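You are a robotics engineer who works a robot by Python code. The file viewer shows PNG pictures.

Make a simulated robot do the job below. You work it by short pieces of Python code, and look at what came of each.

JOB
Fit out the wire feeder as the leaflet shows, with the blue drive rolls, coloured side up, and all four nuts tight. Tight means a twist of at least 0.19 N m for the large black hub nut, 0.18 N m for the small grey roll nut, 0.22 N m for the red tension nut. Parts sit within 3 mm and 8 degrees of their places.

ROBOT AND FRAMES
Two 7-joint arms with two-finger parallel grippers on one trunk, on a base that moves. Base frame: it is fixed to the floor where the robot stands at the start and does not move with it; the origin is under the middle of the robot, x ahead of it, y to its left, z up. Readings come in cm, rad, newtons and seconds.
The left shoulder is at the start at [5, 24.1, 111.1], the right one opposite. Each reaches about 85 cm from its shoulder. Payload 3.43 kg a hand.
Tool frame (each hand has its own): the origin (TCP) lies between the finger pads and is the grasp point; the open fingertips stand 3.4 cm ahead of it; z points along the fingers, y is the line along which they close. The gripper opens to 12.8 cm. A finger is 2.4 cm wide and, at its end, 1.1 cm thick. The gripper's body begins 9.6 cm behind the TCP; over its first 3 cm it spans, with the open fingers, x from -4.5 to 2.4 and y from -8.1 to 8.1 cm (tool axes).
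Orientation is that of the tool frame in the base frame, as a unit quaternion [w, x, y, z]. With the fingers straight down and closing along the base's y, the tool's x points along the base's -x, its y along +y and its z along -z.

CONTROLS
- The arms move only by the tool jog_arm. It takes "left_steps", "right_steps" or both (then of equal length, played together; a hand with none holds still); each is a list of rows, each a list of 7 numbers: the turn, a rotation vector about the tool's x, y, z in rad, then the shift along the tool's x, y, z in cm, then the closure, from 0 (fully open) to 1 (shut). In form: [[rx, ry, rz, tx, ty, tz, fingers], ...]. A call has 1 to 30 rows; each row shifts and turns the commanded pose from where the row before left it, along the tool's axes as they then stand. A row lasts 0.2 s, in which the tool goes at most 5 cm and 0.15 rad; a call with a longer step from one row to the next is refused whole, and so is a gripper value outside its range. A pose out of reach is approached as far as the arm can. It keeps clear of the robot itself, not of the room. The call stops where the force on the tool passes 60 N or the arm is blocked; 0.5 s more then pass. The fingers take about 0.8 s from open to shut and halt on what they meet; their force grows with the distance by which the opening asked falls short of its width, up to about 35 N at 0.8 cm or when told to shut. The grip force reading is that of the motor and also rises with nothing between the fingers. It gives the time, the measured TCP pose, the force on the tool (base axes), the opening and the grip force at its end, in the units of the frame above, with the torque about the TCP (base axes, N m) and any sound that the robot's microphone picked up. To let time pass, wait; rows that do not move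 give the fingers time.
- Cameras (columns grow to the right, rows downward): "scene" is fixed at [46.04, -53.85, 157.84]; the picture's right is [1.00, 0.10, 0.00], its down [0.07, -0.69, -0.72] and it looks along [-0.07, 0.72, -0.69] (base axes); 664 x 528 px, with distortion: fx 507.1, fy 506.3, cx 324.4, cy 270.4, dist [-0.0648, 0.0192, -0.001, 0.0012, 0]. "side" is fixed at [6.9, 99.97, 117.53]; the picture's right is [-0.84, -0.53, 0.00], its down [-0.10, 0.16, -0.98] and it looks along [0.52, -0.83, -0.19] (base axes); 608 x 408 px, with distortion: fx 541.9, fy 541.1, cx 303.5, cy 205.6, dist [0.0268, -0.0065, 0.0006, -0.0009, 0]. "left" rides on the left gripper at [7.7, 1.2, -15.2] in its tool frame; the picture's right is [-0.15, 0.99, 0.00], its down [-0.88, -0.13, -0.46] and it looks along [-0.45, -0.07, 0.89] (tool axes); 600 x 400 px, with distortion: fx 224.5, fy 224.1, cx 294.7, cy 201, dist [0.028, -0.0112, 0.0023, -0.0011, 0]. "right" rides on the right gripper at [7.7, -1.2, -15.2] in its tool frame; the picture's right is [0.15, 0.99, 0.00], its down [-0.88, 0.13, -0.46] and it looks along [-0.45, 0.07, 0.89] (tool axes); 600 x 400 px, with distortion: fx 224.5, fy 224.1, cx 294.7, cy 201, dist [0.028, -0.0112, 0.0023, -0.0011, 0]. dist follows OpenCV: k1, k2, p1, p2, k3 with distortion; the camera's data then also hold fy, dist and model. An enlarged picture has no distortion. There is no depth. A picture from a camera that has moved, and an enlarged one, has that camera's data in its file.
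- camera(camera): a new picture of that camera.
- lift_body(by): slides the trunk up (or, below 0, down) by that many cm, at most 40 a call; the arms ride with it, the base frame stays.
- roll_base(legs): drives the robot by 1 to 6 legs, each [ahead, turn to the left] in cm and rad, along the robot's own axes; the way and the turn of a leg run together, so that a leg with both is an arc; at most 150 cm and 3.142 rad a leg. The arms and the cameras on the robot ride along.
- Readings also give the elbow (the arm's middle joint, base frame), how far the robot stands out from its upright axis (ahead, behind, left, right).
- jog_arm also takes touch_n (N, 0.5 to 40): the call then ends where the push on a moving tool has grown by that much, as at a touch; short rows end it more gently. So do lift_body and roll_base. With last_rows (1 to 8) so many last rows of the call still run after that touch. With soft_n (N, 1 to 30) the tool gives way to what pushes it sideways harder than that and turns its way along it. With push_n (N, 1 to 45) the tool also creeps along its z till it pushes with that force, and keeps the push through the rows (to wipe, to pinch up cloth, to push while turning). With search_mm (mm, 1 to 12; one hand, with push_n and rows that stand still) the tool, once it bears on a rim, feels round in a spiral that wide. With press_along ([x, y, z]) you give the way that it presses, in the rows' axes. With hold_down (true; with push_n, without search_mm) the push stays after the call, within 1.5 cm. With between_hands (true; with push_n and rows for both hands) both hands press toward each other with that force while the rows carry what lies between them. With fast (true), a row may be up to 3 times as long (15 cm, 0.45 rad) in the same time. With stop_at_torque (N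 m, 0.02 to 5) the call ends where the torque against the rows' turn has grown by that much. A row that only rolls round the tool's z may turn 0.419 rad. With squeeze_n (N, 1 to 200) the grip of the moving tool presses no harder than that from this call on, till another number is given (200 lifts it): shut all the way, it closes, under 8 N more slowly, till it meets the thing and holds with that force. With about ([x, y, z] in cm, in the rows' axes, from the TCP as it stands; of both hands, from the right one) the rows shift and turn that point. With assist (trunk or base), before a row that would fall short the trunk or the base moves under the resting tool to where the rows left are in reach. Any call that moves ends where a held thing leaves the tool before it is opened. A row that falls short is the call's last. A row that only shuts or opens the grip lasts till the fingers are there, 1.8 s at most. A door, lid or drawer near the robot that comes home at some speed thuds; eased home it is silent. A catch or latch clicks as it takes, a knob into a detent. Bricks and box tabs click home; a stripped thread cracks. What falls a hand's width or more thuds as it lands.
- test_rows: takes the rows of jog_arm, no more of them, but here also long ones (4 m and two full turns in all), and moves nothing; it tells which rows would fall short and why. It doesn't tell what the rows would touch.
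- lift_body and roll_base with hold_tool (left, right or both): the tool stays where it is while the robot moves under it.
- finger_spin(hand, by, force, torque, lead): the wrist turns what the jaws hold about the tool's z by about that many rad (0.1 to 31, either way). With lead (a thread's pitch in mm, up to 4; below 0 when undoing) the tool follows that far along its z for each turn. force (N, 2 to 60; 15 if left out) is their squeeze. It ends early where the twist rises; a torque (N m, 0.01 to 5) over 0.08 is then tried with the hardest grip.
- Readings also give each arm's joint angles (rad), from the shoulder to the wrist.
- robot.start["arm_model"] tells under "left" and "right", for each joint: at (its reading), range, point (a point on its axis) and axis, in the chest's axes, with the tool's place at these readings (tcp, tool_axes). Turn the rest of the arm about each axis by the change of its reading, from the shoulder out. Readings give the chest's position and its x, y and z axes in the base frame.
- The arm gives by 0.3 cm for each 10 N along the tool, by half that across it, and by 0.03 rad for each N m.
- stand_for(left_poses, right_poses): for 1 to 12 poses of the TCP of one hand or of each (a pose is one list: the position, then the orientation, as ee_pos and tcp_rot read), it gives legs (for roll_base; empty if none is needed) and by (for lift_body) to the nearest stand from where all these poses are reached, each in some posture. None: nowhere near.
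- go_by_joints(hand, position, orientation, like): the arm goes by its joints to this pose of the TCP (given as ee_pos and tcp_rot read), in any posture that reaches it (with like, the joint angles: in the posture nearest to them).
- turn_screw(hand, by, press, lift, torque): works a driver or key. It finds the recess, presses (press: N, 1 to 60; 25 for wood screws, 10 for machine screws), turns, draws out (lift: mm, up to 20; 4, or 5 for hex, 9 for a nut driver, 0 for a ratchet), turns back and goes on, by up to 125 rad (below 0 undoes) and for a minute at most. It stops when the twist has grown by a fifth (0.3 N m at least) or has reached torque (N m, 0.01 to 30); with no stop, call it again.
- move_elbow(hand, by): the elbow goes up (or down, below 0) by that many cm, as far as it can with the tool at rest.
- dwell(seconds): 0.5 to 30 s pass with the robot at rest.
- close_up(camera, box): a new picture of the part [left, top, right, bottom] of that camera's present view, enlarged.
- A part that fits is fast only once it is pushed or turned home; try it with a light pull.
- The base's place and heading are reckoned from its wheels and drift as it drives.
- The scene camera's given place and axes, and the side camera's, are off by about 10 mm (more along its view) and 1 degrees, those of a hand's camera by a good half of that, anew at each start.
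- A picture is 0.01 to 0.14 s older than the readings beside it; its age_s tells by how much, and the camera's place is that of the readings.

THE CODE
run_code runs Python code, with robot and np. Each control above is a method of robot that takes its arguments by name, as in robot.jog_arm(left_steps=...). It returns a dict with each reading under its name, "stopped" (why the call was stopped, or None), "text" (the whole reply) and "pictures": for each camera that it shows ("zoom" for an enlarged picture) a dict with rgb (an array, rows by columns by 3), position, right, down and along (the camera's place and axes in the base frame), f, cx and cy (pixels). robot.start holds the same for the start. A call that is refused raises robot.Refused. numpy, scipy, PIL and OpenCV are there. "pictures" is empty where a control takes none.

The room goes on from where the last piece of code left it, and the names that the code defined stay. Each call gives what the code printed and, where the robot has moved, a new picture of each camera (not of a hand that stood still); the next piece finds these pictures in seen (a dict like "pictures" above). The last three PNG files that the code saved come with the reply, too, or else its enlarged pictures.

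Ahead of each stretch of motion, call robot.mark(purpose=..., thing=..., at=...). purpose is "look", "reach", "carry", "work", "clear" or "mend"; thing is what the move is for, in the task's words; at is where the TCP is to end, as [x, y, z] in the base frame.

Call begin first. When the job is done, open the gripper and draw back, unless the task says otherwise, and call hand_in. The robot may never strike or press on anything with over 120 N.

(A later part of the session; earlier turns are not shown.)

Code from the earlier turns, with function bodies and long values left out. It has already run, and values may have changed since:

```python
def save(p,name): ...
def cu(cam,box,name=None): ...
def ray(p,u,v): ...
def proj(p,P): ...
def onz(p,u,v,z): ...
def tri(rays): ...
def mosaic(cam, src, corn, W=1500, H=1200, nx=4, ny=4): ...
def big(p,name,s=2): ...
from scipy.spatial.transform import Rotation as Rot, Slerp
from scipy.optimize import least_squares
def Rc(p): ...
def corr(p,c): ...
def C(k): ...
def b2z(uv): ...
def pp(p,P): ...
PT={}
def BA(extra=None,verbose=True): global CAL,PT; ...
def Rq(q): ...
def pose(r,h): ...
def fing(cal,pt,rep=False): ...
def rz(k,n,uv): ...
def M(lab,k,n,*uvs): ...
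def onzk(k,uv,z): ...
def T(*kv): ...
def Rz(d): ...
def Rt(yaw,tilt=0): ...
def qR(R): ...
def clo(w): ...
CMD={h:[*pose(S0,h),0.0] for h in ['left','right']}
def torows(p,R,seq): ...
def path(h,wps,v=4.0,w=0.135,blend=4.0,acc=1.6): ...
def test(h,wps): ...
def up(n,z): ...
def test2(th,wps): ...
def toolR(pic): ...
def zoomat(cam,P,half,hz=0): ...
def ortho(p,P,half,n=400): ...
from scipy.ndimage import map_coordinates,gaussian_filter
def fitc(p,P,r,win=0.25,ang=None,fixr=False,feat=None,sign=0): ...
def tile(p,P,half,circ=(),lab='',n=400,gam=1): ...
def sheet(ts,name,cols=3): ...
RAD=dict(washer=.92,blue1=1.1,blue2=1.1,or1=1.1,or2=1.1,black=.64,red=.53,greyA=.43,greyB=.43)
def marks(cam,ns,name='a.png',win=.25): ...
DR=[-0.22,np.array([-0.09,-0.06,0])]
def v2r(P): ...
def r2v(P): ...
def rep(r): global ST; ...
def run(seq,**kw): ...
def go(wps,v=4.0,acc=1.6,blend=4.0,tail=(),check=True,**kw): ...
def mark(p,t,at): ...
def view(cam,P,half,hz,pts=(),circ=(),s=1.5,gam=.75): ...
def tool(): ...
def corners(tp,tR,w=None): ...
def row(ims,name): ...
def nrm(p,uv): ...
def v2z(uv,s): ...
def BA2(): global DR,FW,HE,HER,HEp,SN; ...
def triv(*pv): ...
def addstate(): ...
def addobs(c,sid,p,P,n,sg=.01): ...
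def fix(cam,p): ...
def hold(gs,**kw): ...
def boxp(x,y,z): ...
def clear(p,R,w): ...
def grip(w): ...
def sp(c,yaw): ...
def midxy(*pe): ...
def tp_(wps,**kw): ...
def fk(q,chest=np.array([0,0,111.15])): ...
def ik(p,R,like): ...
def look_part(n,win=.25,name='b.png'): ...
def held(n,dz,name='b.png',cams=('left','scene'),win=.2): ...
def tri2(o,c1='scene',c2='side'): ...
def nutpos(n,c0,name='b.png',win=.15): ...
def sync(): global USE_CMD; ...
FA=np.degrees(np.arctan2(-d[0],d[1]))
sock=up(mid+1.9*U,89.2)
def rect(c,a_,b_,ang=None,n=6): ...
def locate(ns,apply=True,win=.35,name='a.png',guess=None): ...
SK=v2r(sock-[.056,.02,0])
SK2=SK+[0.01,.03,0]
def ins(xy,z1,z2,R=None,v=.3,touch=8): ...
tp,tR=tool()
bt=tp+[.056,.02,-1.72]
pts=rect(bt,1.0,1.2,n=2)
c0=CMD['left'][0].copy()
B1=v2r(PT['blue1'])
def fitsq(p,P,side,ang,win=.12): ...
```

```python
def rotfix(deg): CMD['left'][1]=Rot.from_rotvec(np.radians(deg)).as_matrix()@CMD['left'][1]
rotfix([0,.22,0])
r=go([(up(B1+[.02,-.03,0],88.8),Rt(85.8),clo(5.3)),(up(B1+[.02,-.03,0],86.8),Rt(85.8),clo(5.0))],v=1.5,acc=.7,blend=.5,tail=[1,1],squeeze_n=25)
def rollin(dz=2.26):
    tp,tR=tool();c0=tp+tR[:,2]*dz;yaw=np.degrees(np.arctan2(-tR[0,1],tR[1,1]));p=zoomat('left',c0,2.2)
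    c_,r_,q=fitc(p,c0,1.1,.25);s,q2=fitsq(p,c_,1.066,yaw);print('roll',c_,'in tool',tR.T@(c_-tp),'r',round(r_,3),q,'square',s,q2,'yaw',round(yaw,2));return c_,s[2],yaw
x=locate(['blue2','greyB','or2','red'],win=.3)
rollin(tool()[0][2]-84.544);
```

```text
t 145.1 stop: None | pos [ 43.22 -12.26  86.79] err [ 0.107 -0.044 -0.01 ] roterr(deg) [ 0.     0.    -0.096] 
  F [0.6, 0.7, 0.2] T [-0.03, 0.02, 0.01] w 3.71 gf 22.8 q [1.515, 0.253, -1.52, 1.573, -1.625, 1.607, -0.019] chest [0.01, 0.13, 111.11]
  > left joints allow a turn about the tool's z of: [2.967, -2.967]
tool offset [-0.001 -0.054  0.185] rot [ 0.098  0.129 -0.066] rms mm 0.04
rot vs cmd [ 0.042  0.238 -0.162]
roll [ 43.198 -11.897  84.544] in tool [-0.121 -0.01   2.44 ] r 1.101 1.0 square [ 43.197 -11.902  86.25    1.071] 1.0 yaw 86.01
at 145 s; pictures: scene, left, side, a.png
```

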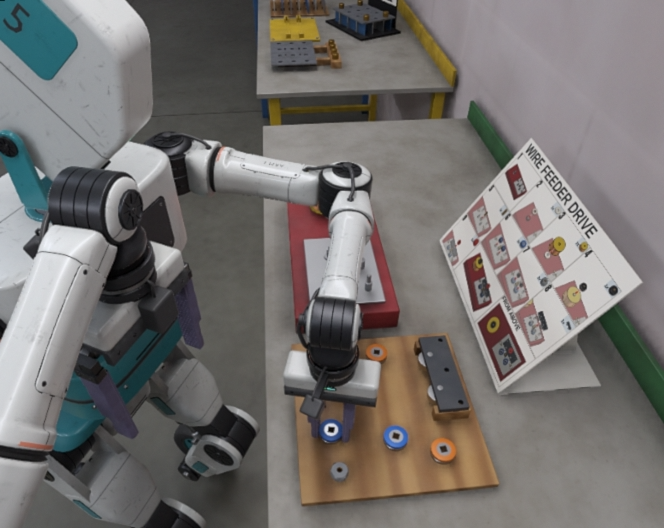

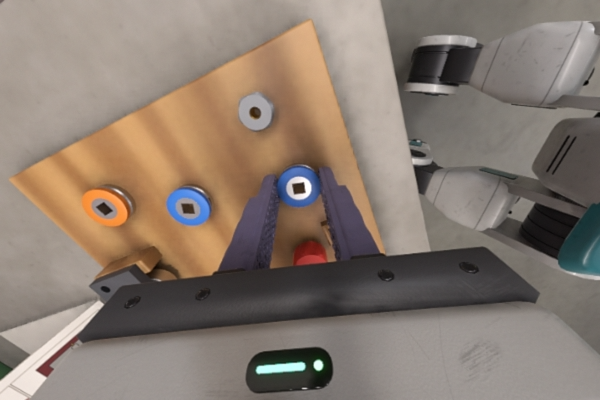

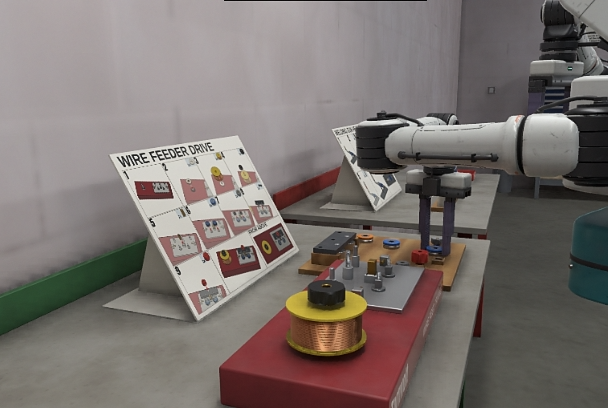

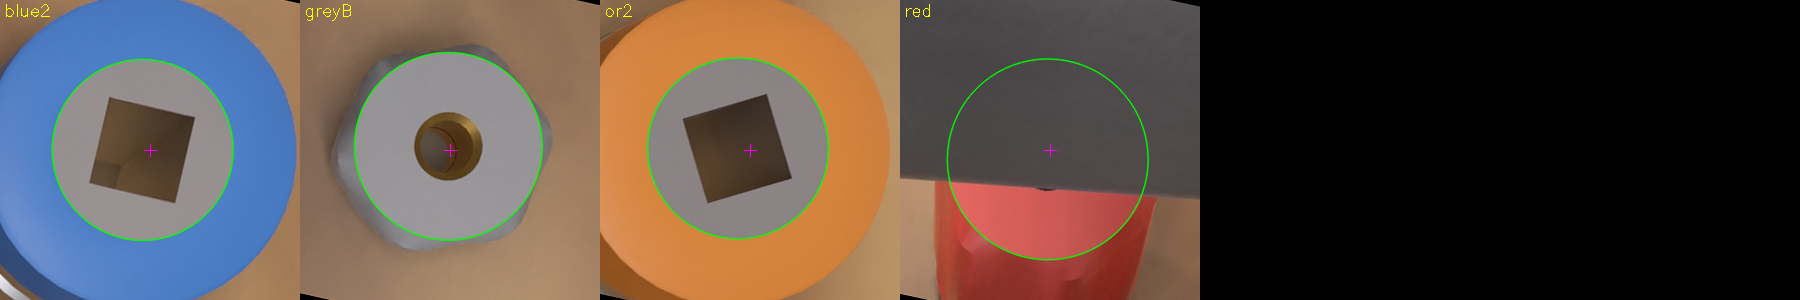

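```python
x=locate(['blue2','greyB','or2'],win=.3)
DZ=tool()[0][2]-84.544
c_,sa,yaw=rollin(DZ);tp,tR=tool();inT=tR.T@(c_-tp)
YR=90+FA-(sa-yaw)+DR[0];print(YR)
T1=v2r(PT['studL'])-Rt(YR)@inT;c0=CMD['left'][0]
mark('carry','blue drive roll',up(T1,89.42+DZ))
r=go([(up(c0,97.5),None,1),(up(T1,98.3),Rt(YR),1),(up(T1,91.2+1.4+DZ),Rt(YR),1)],blend=5,acc=1.2)
x=locate(['studR','studC','pinL','pinR'],guess=(-.08,.15))
c_,sa,yaw=rollin(DZ);print('left cam offset',c_-PT['studL'])
RAD['roll']=1.1
P=nutpos('roll',c_);print('fixed cams offset',P-PT['studL'])
print(fitsq(zoomat('scene',P,2),P,1.066,sa))
```

```text
tool offset [ 0.003  0.004 -0.049] rot [-0.001  0.013 -0.051] rms mm 0.01
rot vs cmd [-0.058  0.122 -0.147]
roll [ 43.197 -11.914  84.544] in tool [-0.099 -0.007  2.391] r 1.098 1.0 square [ 43.196 -11.919  86.166   1.067] 1.0 yaw 86.01
100.27834471574351
t 149.0 stop: None | pos [40.   25.44 94.65] err [ 0.233  0.132 -0.341] roterr(deg) [-0.161 -0.015 -0.3  ] 
  F [0.5, -0.8, -0.1] T [0.0, 0.02, 0.0] w 3.71 gf 22.7 q [1.621, 1.543, -1.34, 2.279, -1.381, 1.778, -0.332] chest [-0.1, 0.05, 111.25]
  > left joints allow a turn about the tool's z of: [2.618, -3.316]
skip studC 0.3991313006272821 0.7555555555555555
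skip pinL 0.2231329749795896 0.45555555555555555
skip pinR 0.31793645440174184 0.7333333333333333
tool offset [ 0.146 -0.084  0.   ] rot [-0.002 -0.003  0.004] rms mm 0.0
rot vs cmd [-0.17   0.088 -0.28 ]
roll [39.775 25.549 92.6  ] in tool [-0.094 -0.008  2.391] r 1.097 1.0 square [ 39.775  25.544 100.361   1.069] 0.9833333333333333 yaw 100.3
left cam offset [ 0.145 -0.095  1.918]
top [39.794 25.524 92.446] [0.01, 0.01] [1.0, 1.0]
fixed cams offset [ 0.164 -0.12   1.764]
(array([ 39.806,  25.507, 100.319,   1.066]), 1.0)
at 149 s; pictures: scene, left, side, a.png, b.png
```

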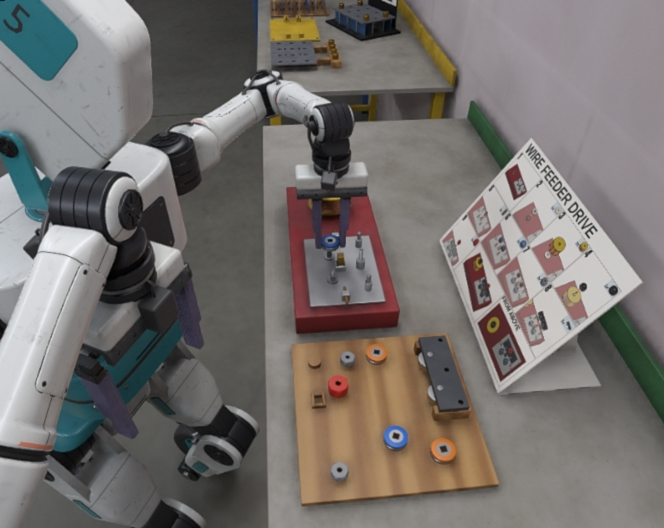

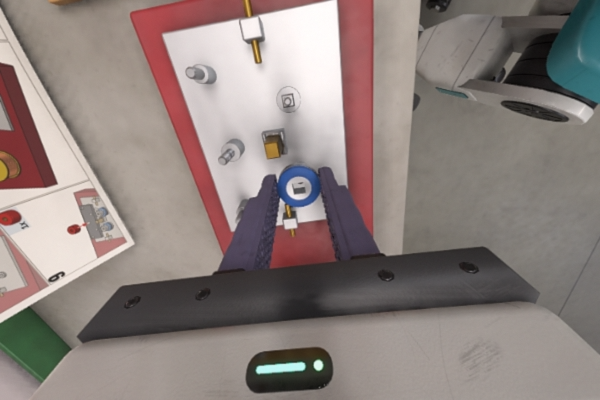

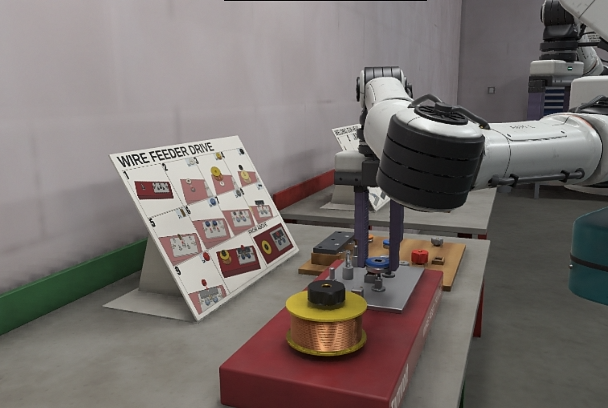

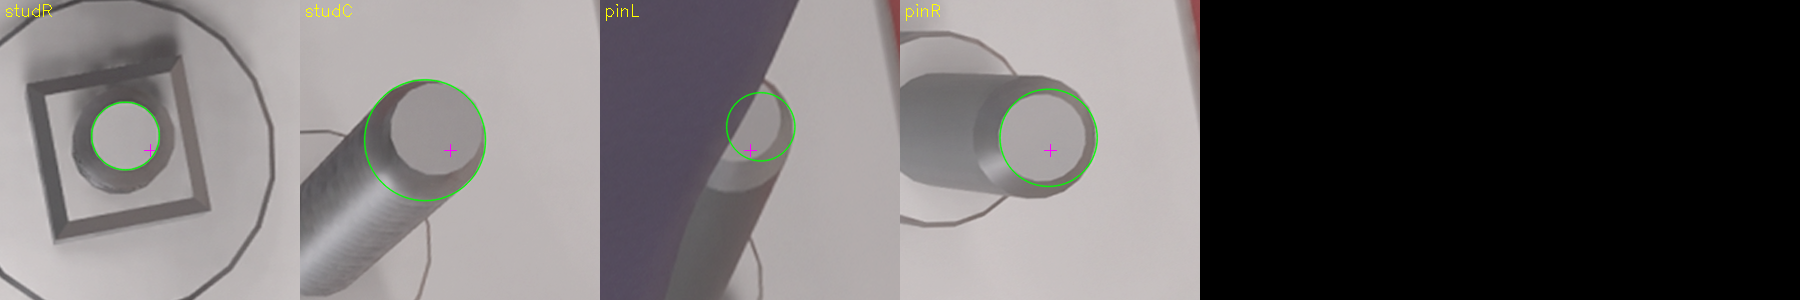

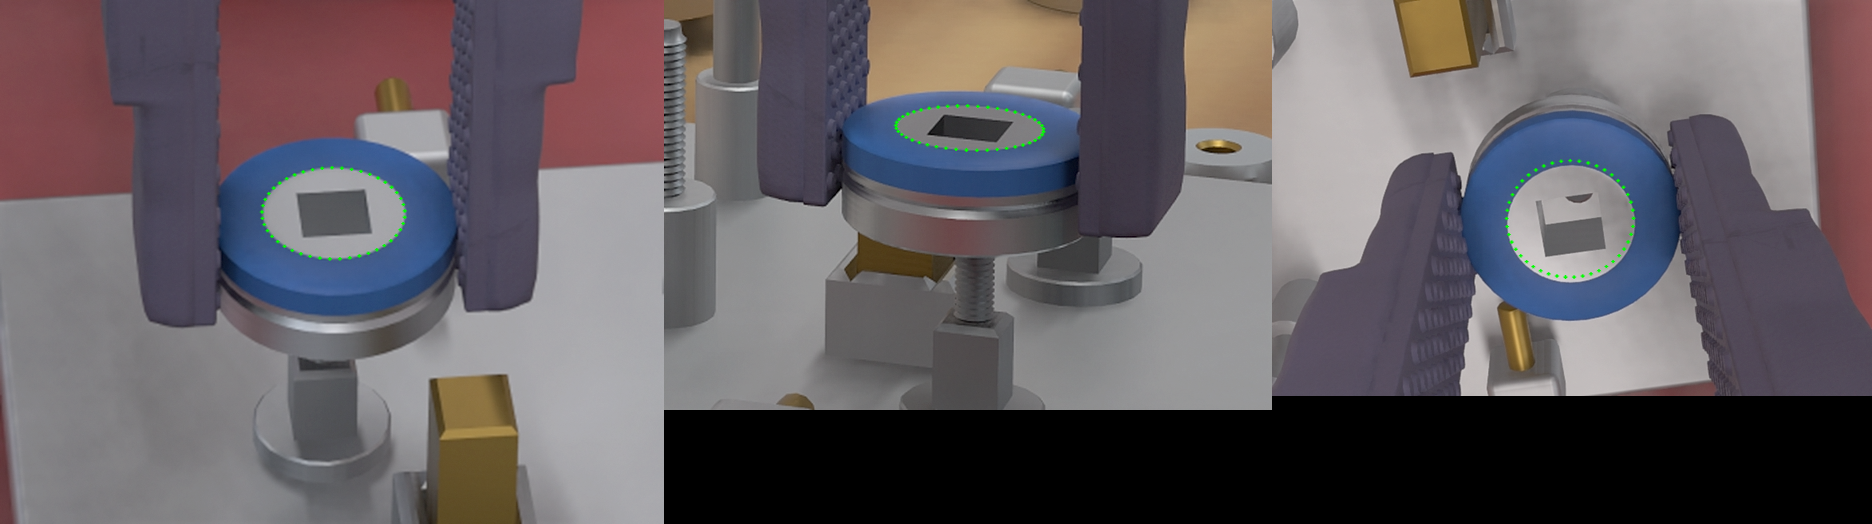

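```python
CMD['left'][0][2]=P[2]+DZ
c0=CMD['left'][0]-[.164,-.12,0]
r=ins(c0,c0[2]-.25,89.42+DZ-.15,R=Rt(YR+.4),touch=7)
P=nutpos('roll',up('studL',89.45));print(P-PT['studL'])
```

```text
t 152.0 stop: stopped in row 11 (left hand): the force on the tool changed by as much as was asked; the commanded pose now lies on the row's line, as far along as the tool got | pos [39.77 25.52 91.9 ] err [0.021 0.177 0.239] roterr(deg) [-0.161 -0.015 -0.128] 
  F [0.1, 0.0, 0.4] T [0.01, 0.0, 0.0] w 3.71 gf 23.0 q [1.555, 1.569, -1.382, 2.307, -1.45, 1.696, -0.335] chest [-0.11, 0.05, 111.25]
  > left joints allow a turn about the tool's z of: [2.618, -3.316]
  > stopped in row 11 (left hand): the force on the tool changed by as much as was asked; the commanded pose now lies on the row's line, as far along as the tool got
top [39.595 25.639 89.571] [0.01, 0.01] [0.93, 0.92]
[-0.035 -0.005 -1.111]
at 152 s; pictures: scene, left, side, b.png
```

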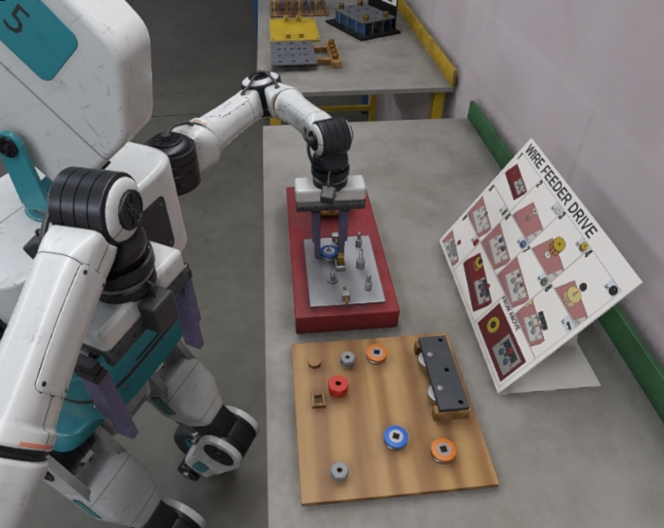

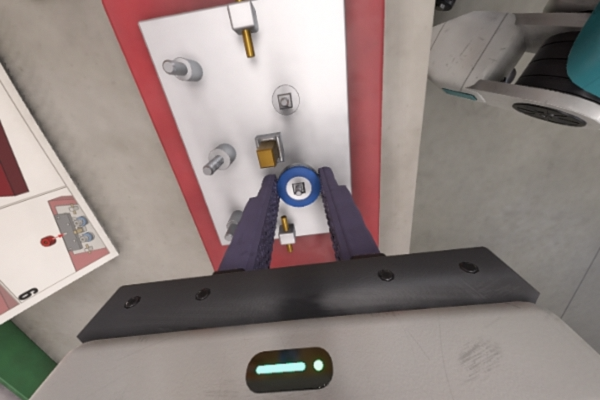

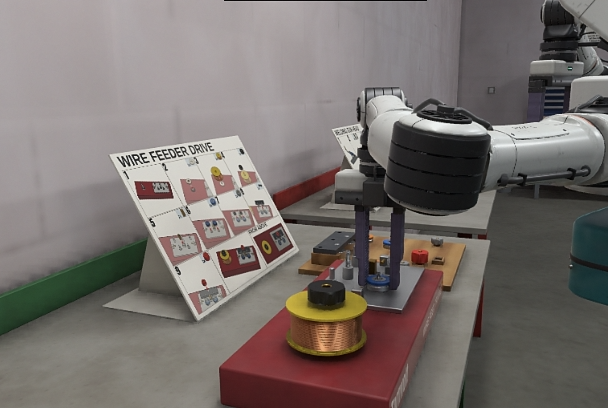

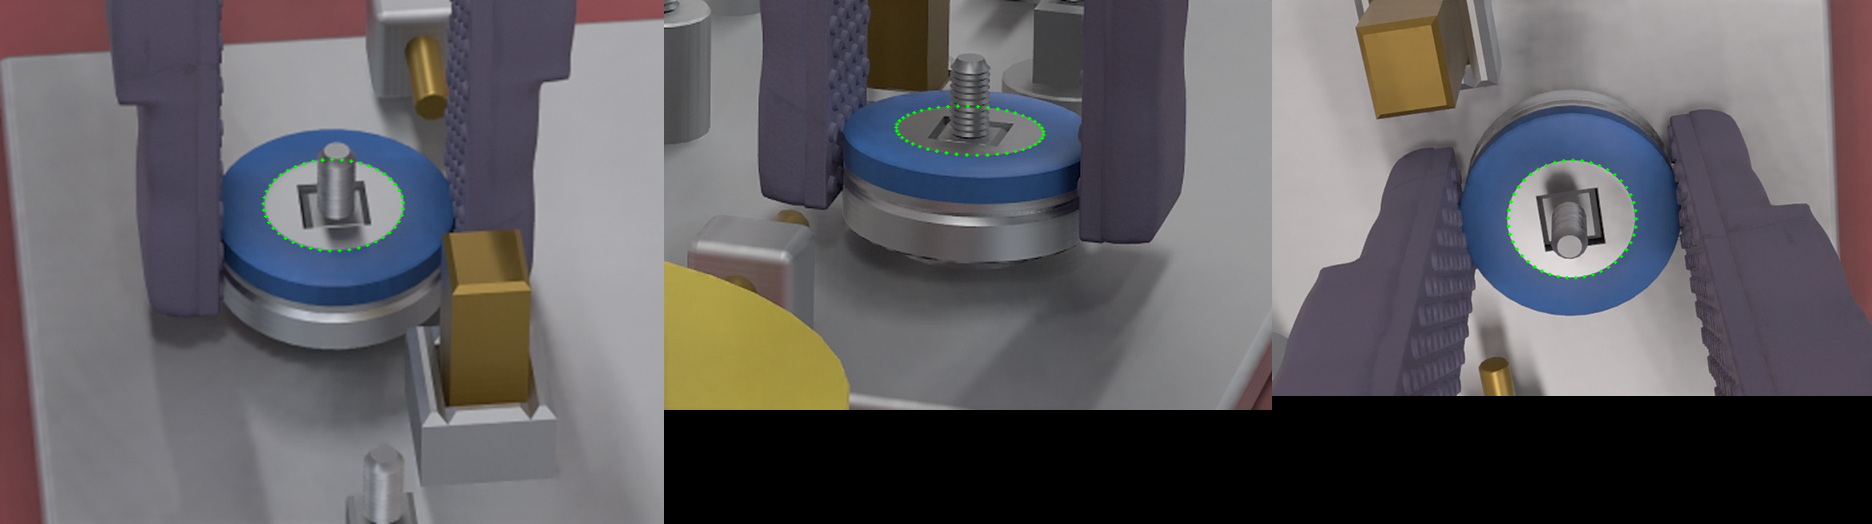

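```python
CMD['left'][0][2]=P[2]+DZ;c0=CMD['left'][0].copy()
mark('clear','blue drive roll',up(c0,98))
hold([clo(4.9)])
B2=v2r(PT['blue2'])
mark('reach','second blue drive roll',up(B2,86.9))
r=go([(up(c0,98.5),None,clo(5)),(up(B2,97.5)+[-2,5,0],Rt(78),clo(5.6)),(up(B2+[.15,-.12,0],90),Rt(76.5),clo(5.6))],blend=3,acc=1.2)
x=locate(['blue2','greyB','or2'],win=.3)
P=nutpos('roll',up('studL',89.45));print(P-PT['studL'])
```

```text
t 152.7 stop: None | pos [39.77 25.52 91.9 ] err [ 0.021  0.177 -0.062] roterr(deg) [-0.161 -0.015 -0.128] 
  F [1.2, -0.1, -0.3] T [0.0, -0.03, 0.0] w 4.94 gf 0.1 q [1.555, 1.569, -1.382, 2.307, -1.45, 1.696, -0.335] chest [-0.11, 0.05, 111.25]
  > left joints allow a turn about the tool's z of: [2.618, -3.316]
t 156.5 stop: None | pos [ 53.58 -12.48  89.98] err [ 0.034  0.079 -0.02 ] roterr(deg) [-0.09  -0.071 -0.057] 
  F [-0.2, -0.8, 0.9] T [0.02, -0.04, 0.01] w 5.5 gf 0.0 q [1.583, 0.178, -1.501, 1.134, -1.59, 1.639, -0.545] chest [-0.11, 0.04, 111.2]
  > left joints allow a turn about the tool's z of: [2.443, -3.491]
tool offset [-0.173  0.045  0.015] rot [-0.009  0.032 -0.114] rms mm 0.01
rot vs cmd [-0.133  0.144 -0.179]
top [39.599 25.634 89.568] [0.01, 0.01] [0.97, 0.91]
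[-0.032 -0.009 -1.114]
at 157 s; pictures: scene, left, side, a.png, b.png
```

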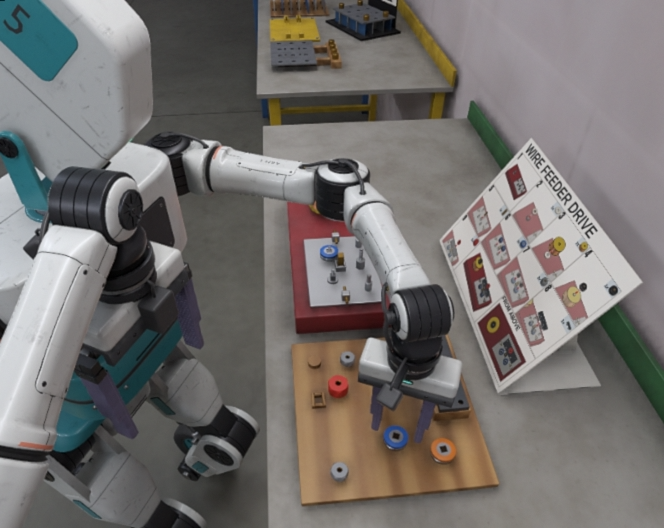

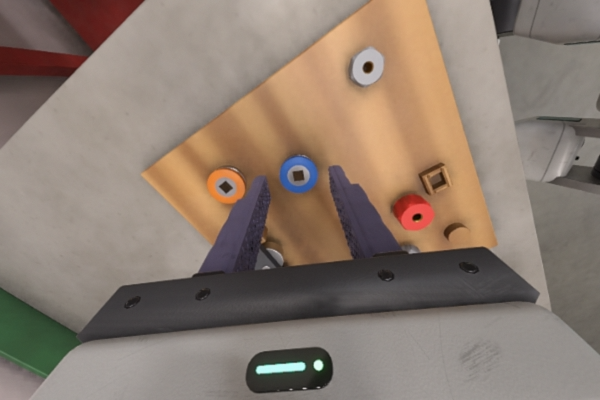

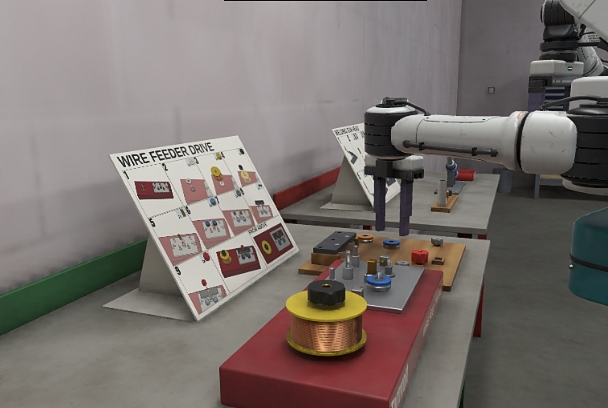

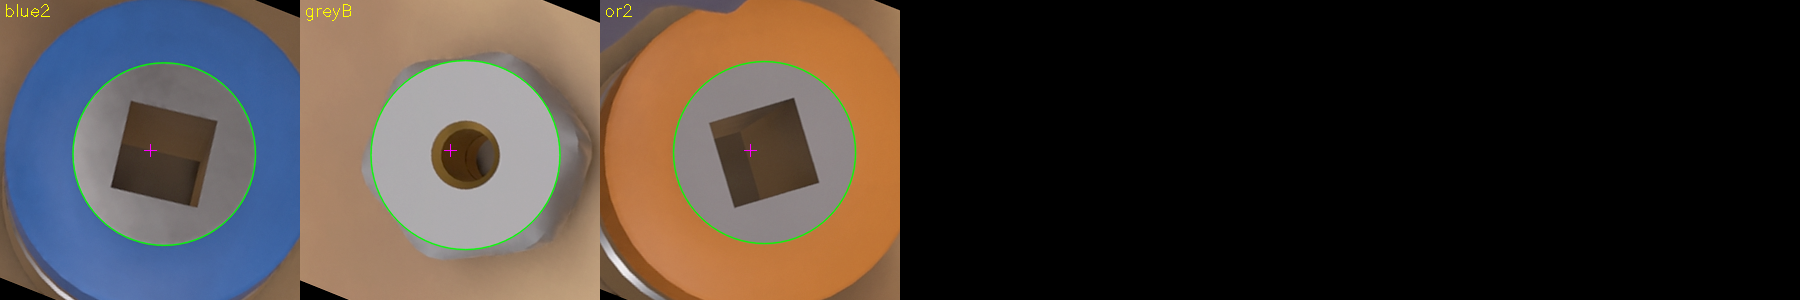

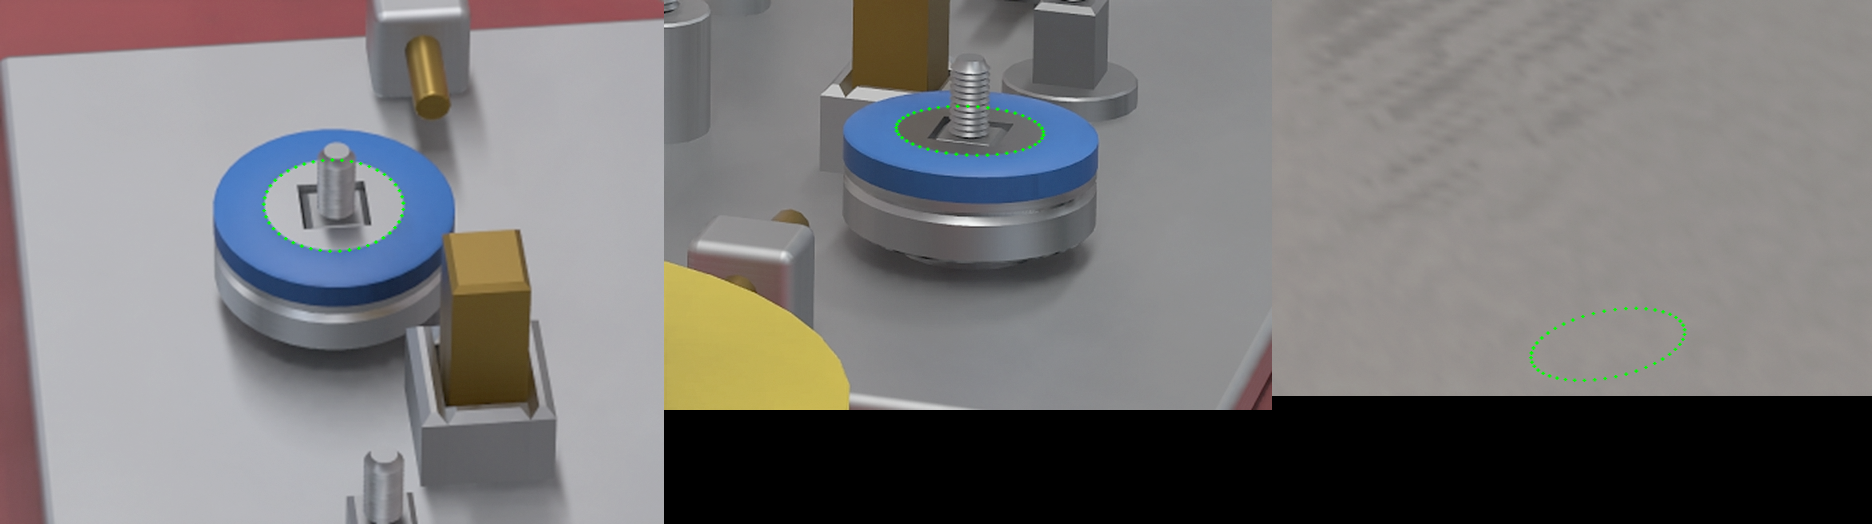

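```python
r=go([(up(B2+[0,.03,0],88.8),Rt(76.6),clo(5.3)),(up(B2+[0,.03,0],86.85),Rt(76.6),clo(5.0))],v=1.5,acc=.7,blend=.5,tail=[1,1],squeeze_n=25)
assert abs(r['left_gripper_width']-3.71)<.15
x=locate(['greyB','or2','red'],win=.3,name='c.png')
DZ=tool()[0][2]-84.544
c_,sa,yaw=rollin(DZ);tp,tR=tool();inT=tR.T@(c_-tp)
assert np.linalg.norm(inT[:2])<.3 and abs(DZ-2.3)<.25
YR=90+FA-(sa-yaw)+DR[0]+.3;print(YR)
T2=v2r(PT['studR'])-Rt(YR)@inT-[.15,-.12,0];c0=CMD['left'][0]
mark('carry','second blue drive roll',up(T2,89.57+DZ))
r=go([(up(c0,97.5),None,1),(up(T2,98.5),Rt(YR),1),(up(T2,92.8+DZ),Rt(YR),1)],blend=5,acc=1.2)
c_,sa,yaw=rollin(DZ)
P=nutpos('roll',c_);print('fixed cams offset',P-PT['studR'])
sq=fitsq(zoomat('scene',P,2),P,1.066,sa);print(sq)
```

```text
t 159.3 stop: None | pos [ 53.55 -12.37  86.91] err [0.154 0.039 0.06 ] roterr(deg) [-0.09  -0.071 -0.157] 
  F [0.2, -0.2, -0.1] T [-0.01, 0.01, 0.0] w 3.71 gf 20.8 q [1.534, 0.18, -1.525, 1.14, -1.618, 1.59, -0.543] chest [-0.11, 0.05, 111.2]
  > left joints allow a turn about the tool's z of: [2.443, -3.491]
tool offset [-0.056 -0.102  0.121] rot [ 0.063  0.089 -0.085] rms mm 0.02
rot vs cmd [-0.035  0.094 -0.282]
roll [ 53.442 -12.119  84.544] in tool [-0.09  -0.009  2.427] r 1.097 1.0 square [ 53.441 -12.123  76.604   1.068] 1.0 yaw 76.71
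100.83997071900065
t 163.0 stop: None | pos [41.04 18.82 95.1 ] err [ 0.161  0.272 -0.127] roterr(deg) [-0.177  0.146 -0.128] 
  F [0.3, -0.5, -1.2] T [-0.02, -0.01, 0.02] w 3.71 gf 20.5 q [1.6, 1.29, -1.316, 2.239, -1.382, 1.785, -0.108] chest [-0.1, 0.05, 111.2]
  > left joints allow a turn about the tool's z of: [2.793, -3.142]
roll [40.776 18.873 92.8  ] in tool [-0.084 -0.009  2.427] r 1.096 1.0 square [ 40.776  18.87  100.843   1.071] 0.9166666666666666 yaw 100.9
top [40.986 18.971 92.649] [0.01, 0.01] [1.0, 0.98]
fixed cams offset [0.056 0.208 1.968]
(array([ 40.998,  18.965, 100.718,   1.072]), 0.8666666666666667)
at 163 s; pictures: scene, left, side, c.png, b.png
```

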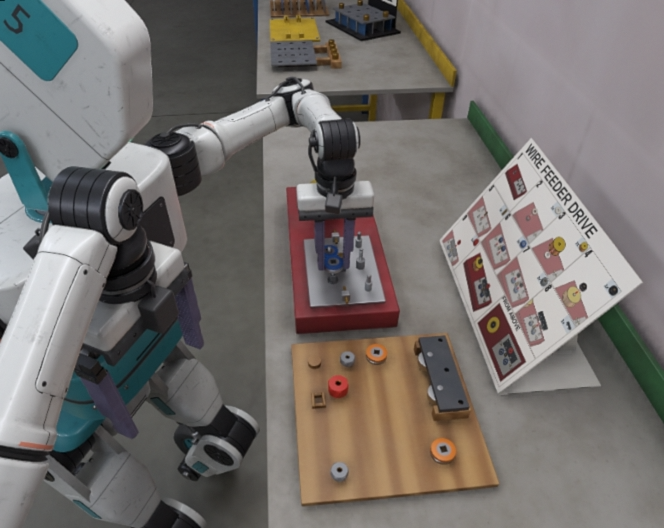

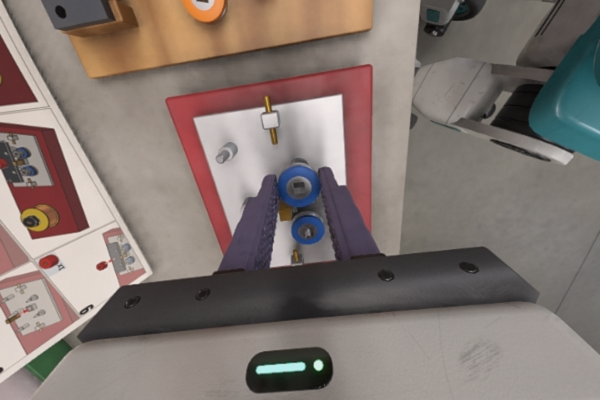

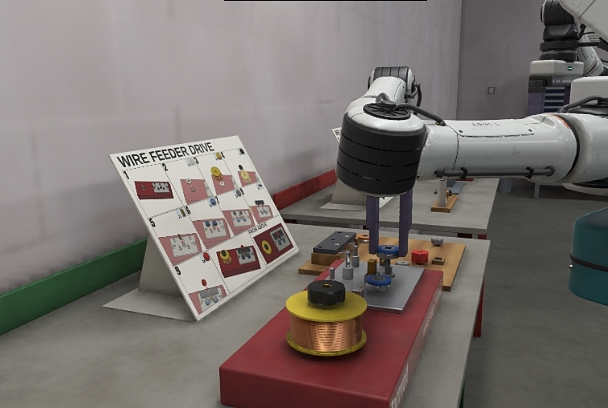

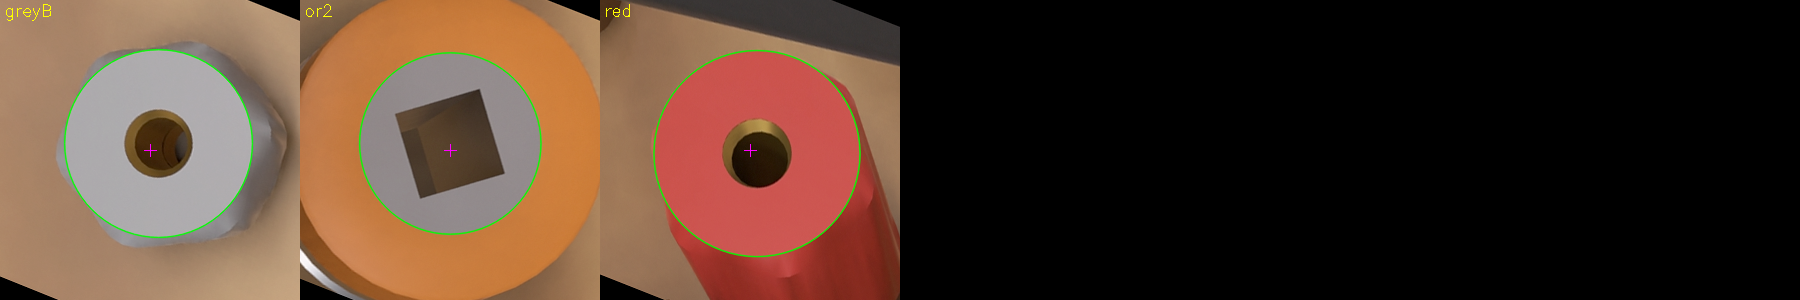

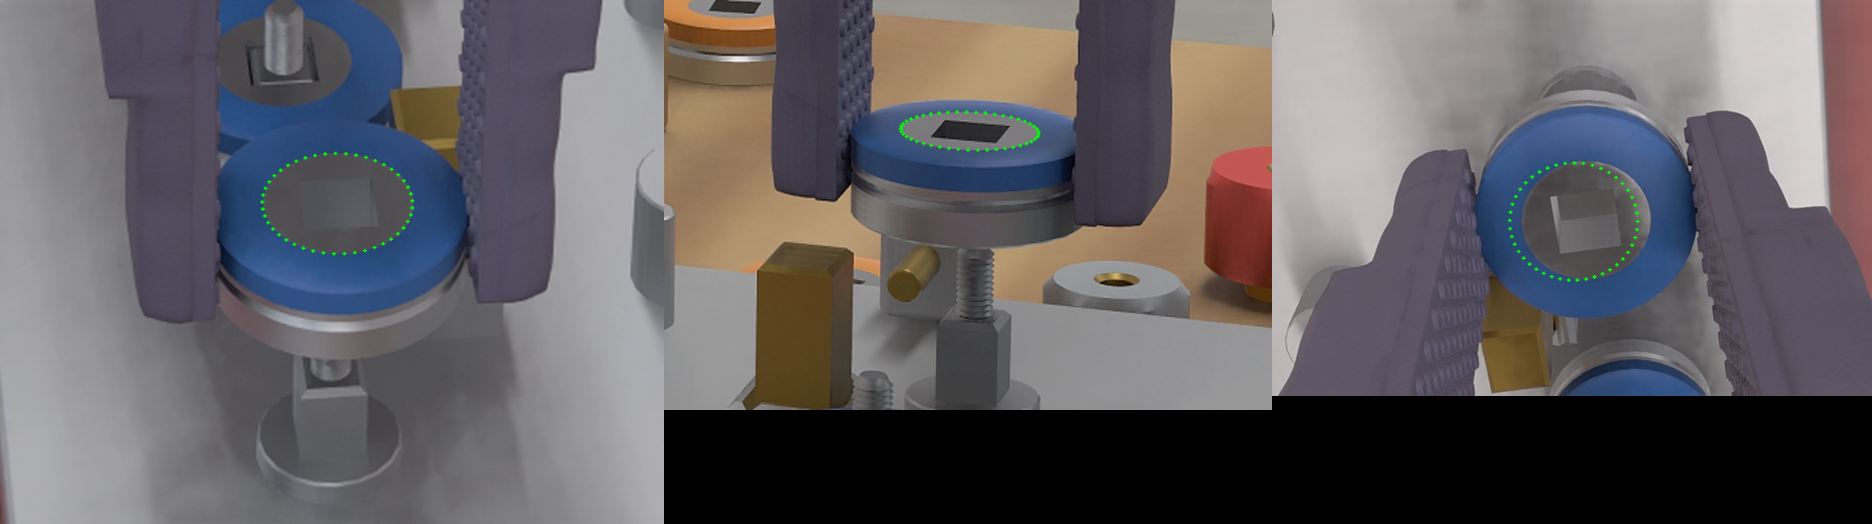

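```python
CMD['left'][0]=v2r(P)-CMD['left'][1]@inT
c0=v2r(up('studR',P[2])+[.02,0,0])-CMD['left'][1]@inT
r=ins(c0,c0[2]-.25,89.57+DZ-.15,touch=7)
P=nutpos('roll',up('studR',89.57));print(P-PT['studR'])
```

```text
t 165.3 stop: stopped in row 9 (left hand): the force on the tool changed by as much as was asked; the commanded pose now lies on the row's line, as far along as the tool got | pos [41.09 18.56 93.02] err [0.041 0.132 1.173] roterr(deg) [-0.031  0.323 -0.29 ] 
  F [-1.1, 0.3, -1.4] T [-0.03, 0.0, -0.01] w 3.71 gf 20.3 q [1.588, 1.295, -1.379, 2.255, -1.431, 1.73, -0.108] chest [-0.1, 0.05, 111.26]
  > left joints allow a turn about the tool's z of: [2.793, -2.967]
  > stopped in row 9 (left hand): the force on the tool changed by as much as was asked; the commanded pose now lies on the row's line, as far along as the tool got
top [40.908 18.735 89.82 ] [0.01, 0.01] [0.43, 0.33]
[-0.023 -0.027 -0.861]
at 165 s; pictures: scene, left, side, b.png
```

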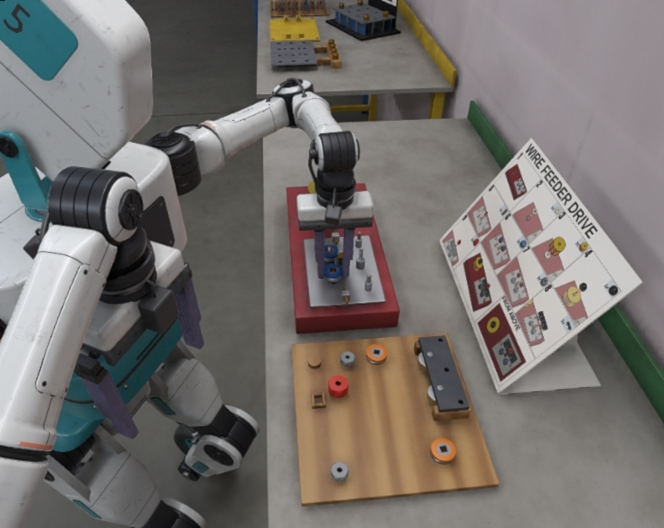

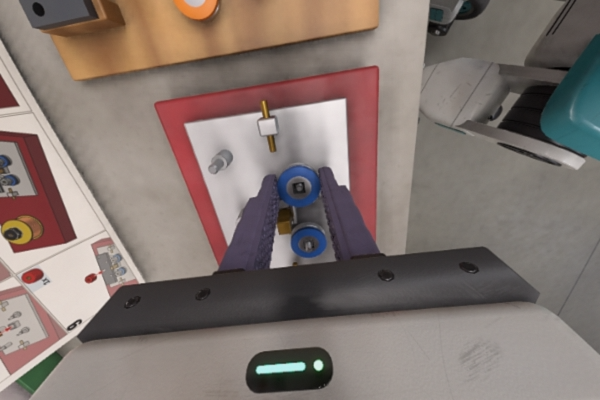

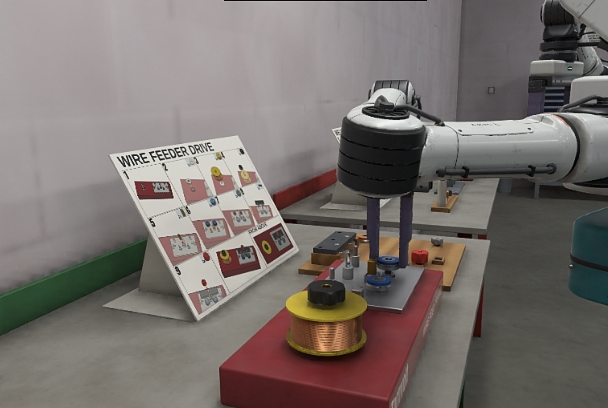

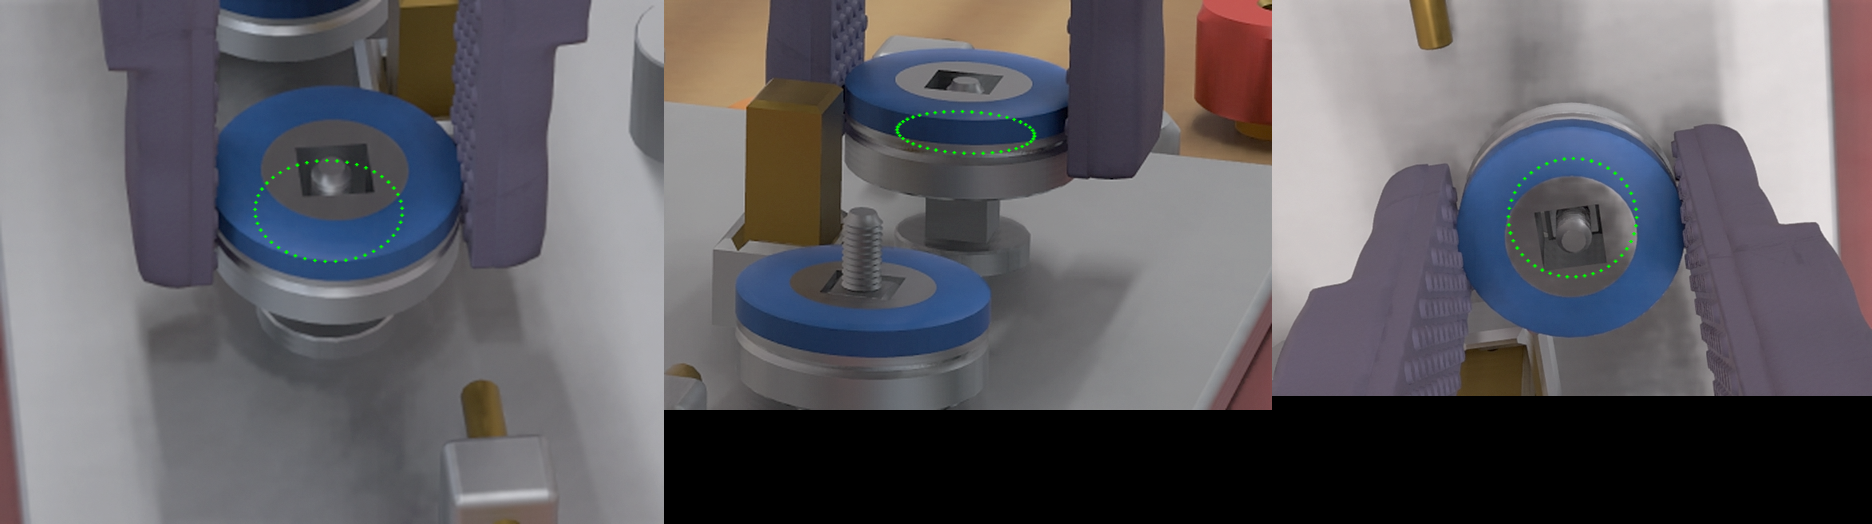

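```python
P=nutpos('roll',up('studR',90.65));print(P-PT['studR'])
print(fitsq(zoomat('scene',P,2),P,1.066,100.7))
CMD['left'][0][2]=P[2]+DZ
rollin(DZ);
```

```text
top [40.985 18.718 90.664] [0.01, 0.01] [1.0, 0.96]
[ 0.054 -0.044 -0.017]
(array([ 40.996,  18.712, 100.598,   1.07 ]), 0.9833333333333333)
roll [40.942 18.753 90.664] in tool [-0.084 -0.009  2.427] r 1.096 1.0 square [ 40.943  18.749 100.785   1.068] 1.0 yaw 100.87
at 165 s; pictures: b.png
```

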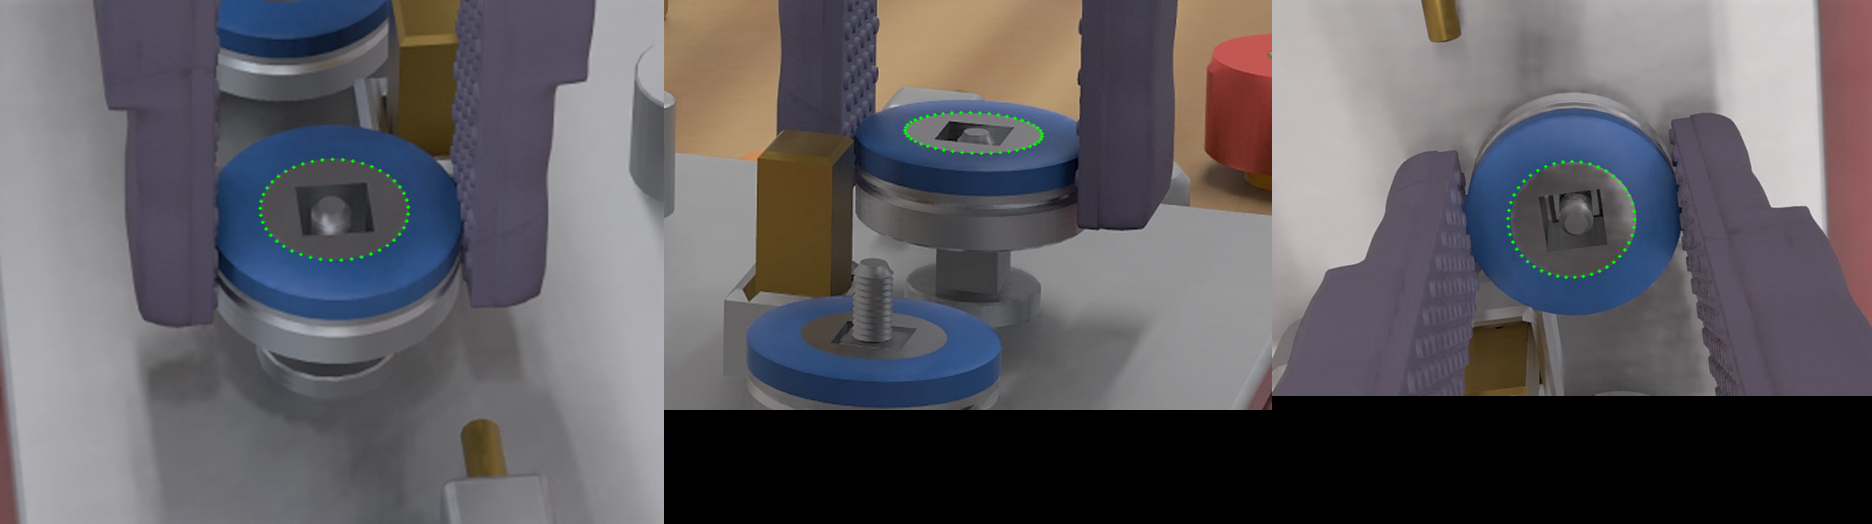

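```python
c0=CMD['left'][0]+[-.07,.045,0]
r=ins(c0,c0[2]-.1,89.57+DZ-.15,v=.25,touch=9)
P=nutpos('roll',up('studR',r['left_ee_pos'][2]-DZ+.05));print(P-PT['studR'])
```

```text
t 166.9 stop: None | pos [40.94 18.62 91.99] err [-0.039  0.147  0.143] roterr(deg) [-0.015  0.161 -0.29 ] 
  F [-0.4, 0.8, 3.2] T [0.03, -0.04, 0.04] w 3.71 gf 20.6 q [1.562, 1.306, -1.391, 2.265, -1.461, 1.702, -0.11] chest [-0.13, 0.04, 111.27]
  > left joints allow a turn about the tool's z of: [2.793, -2.967]
top [40.888 18.781 89.563] [0.01, 0.01] [0.91, 0.91]
[-0.043  0.018 -1.118]
at 167 s; pictures: scene, left, side, b.png
```

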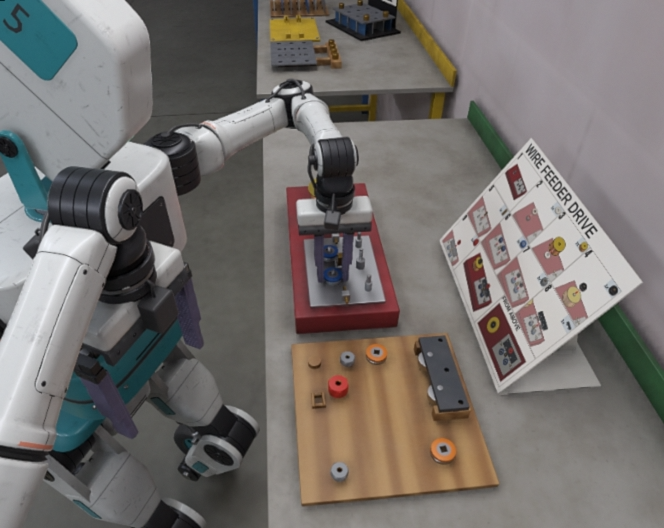

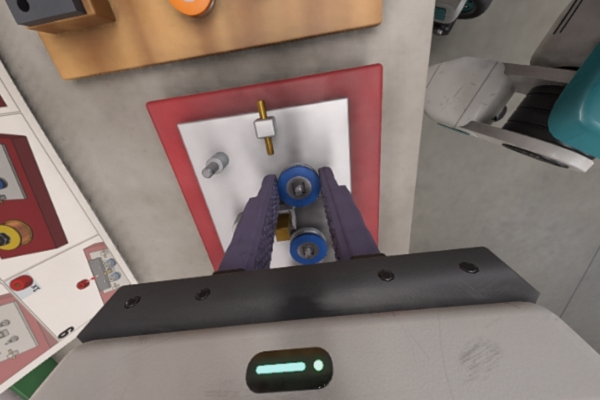

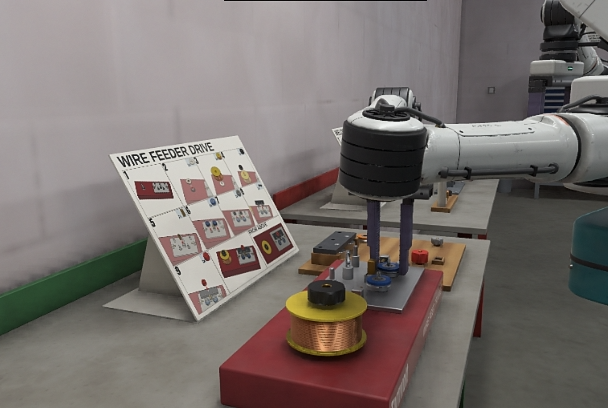

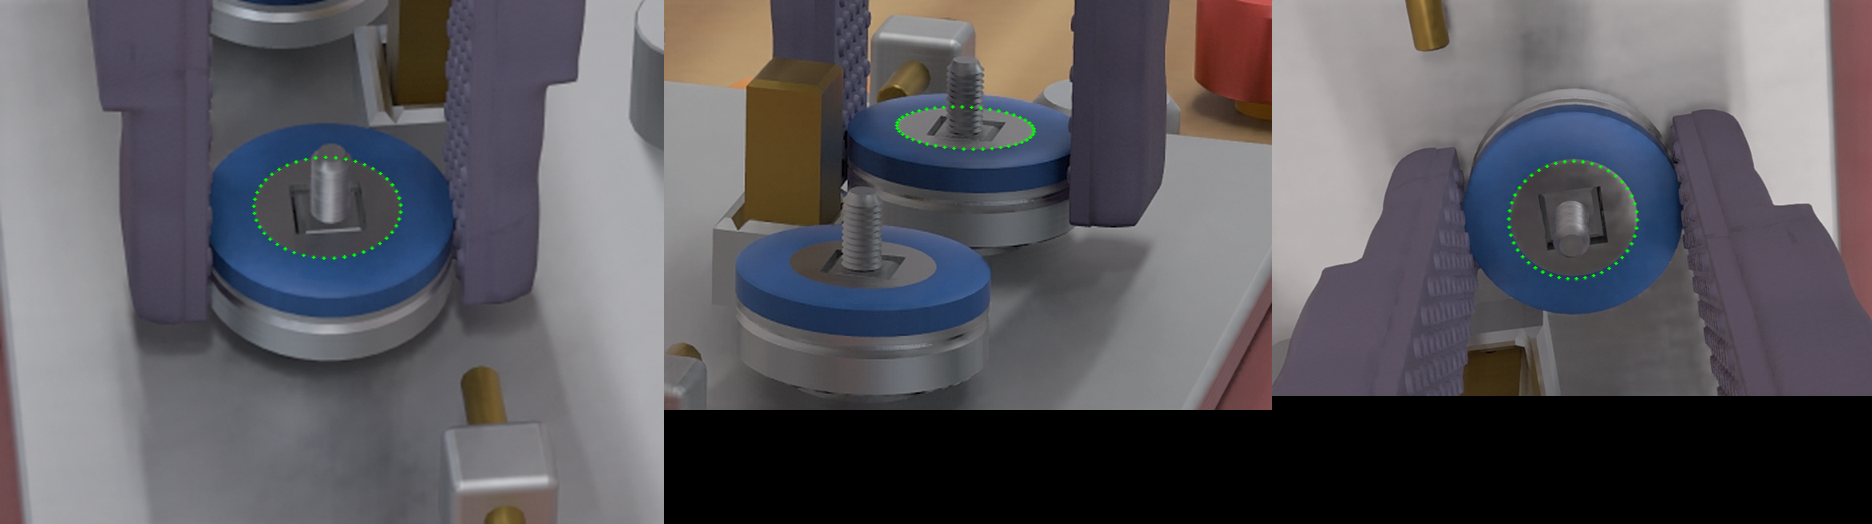

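```python
c0=CMD['left'][0].copy()
mark('clear','second blue drive roll',up(c0,97))
hold([clo(4.9)])
GA=v2r(PT['greyA'])
mark('reach','grey roll nut',up(GA,87.2))
r=go([(up(c0,98.6),None,clo(4.9)),(up(GA,97)+[-.3,2,0],Rt(190),clo(4.4)),(up(GA+[.15,-.1,0],90.2),Rt(196.7),clo(4.4))],blend=2.5,acc=1.2)
x=locate(['greyA','or1','red','greyB'],win=.3)
```

```text
t 167.8 stop: None | pos [41.03 18.62 91.78] err [ 0.051  0.147 -0.067] roterr(deg) [-0.015  0.161 -0.29 ] 
  F [-0.3, -0.3, 0.2] T [-0.02, 0.03, 0.01] w 4.93 gf 0.1 q [1.56, 1.306, -1.393, 2.267, -1.464, 1.698, -0.11] chest [-0.11, 0.05, 111.25]
  > left joints allow a turn about the tool's z of: [2.793, -2.967]
t 171.8 stop: None | pos [45.14  2.13 90.27] err [0.056 0.062 0.07 ] roterr(deg) [-0.13   0.097 -0.148] 
  F [-0.7, 0.2, 0.5] T [-0.01, 0.02, -0.01] w 4.28 gf 0.1 q [1.616, 0.716, -1.536, 1.913, -1.515, 1.618, 1.794] chest [-0.11, 0.06, 111.27]
  > left joints allow a turn about the tool's z of: [4.712, -1.222]
tool offset [0.047 0.025 0.125] rot [-0.074  0.003 -0.162] rms mm 0.02
rot vs cmd [-0.225  0.047 -0.374]
at 172 s; pictures: scene, left, side, a.png
```

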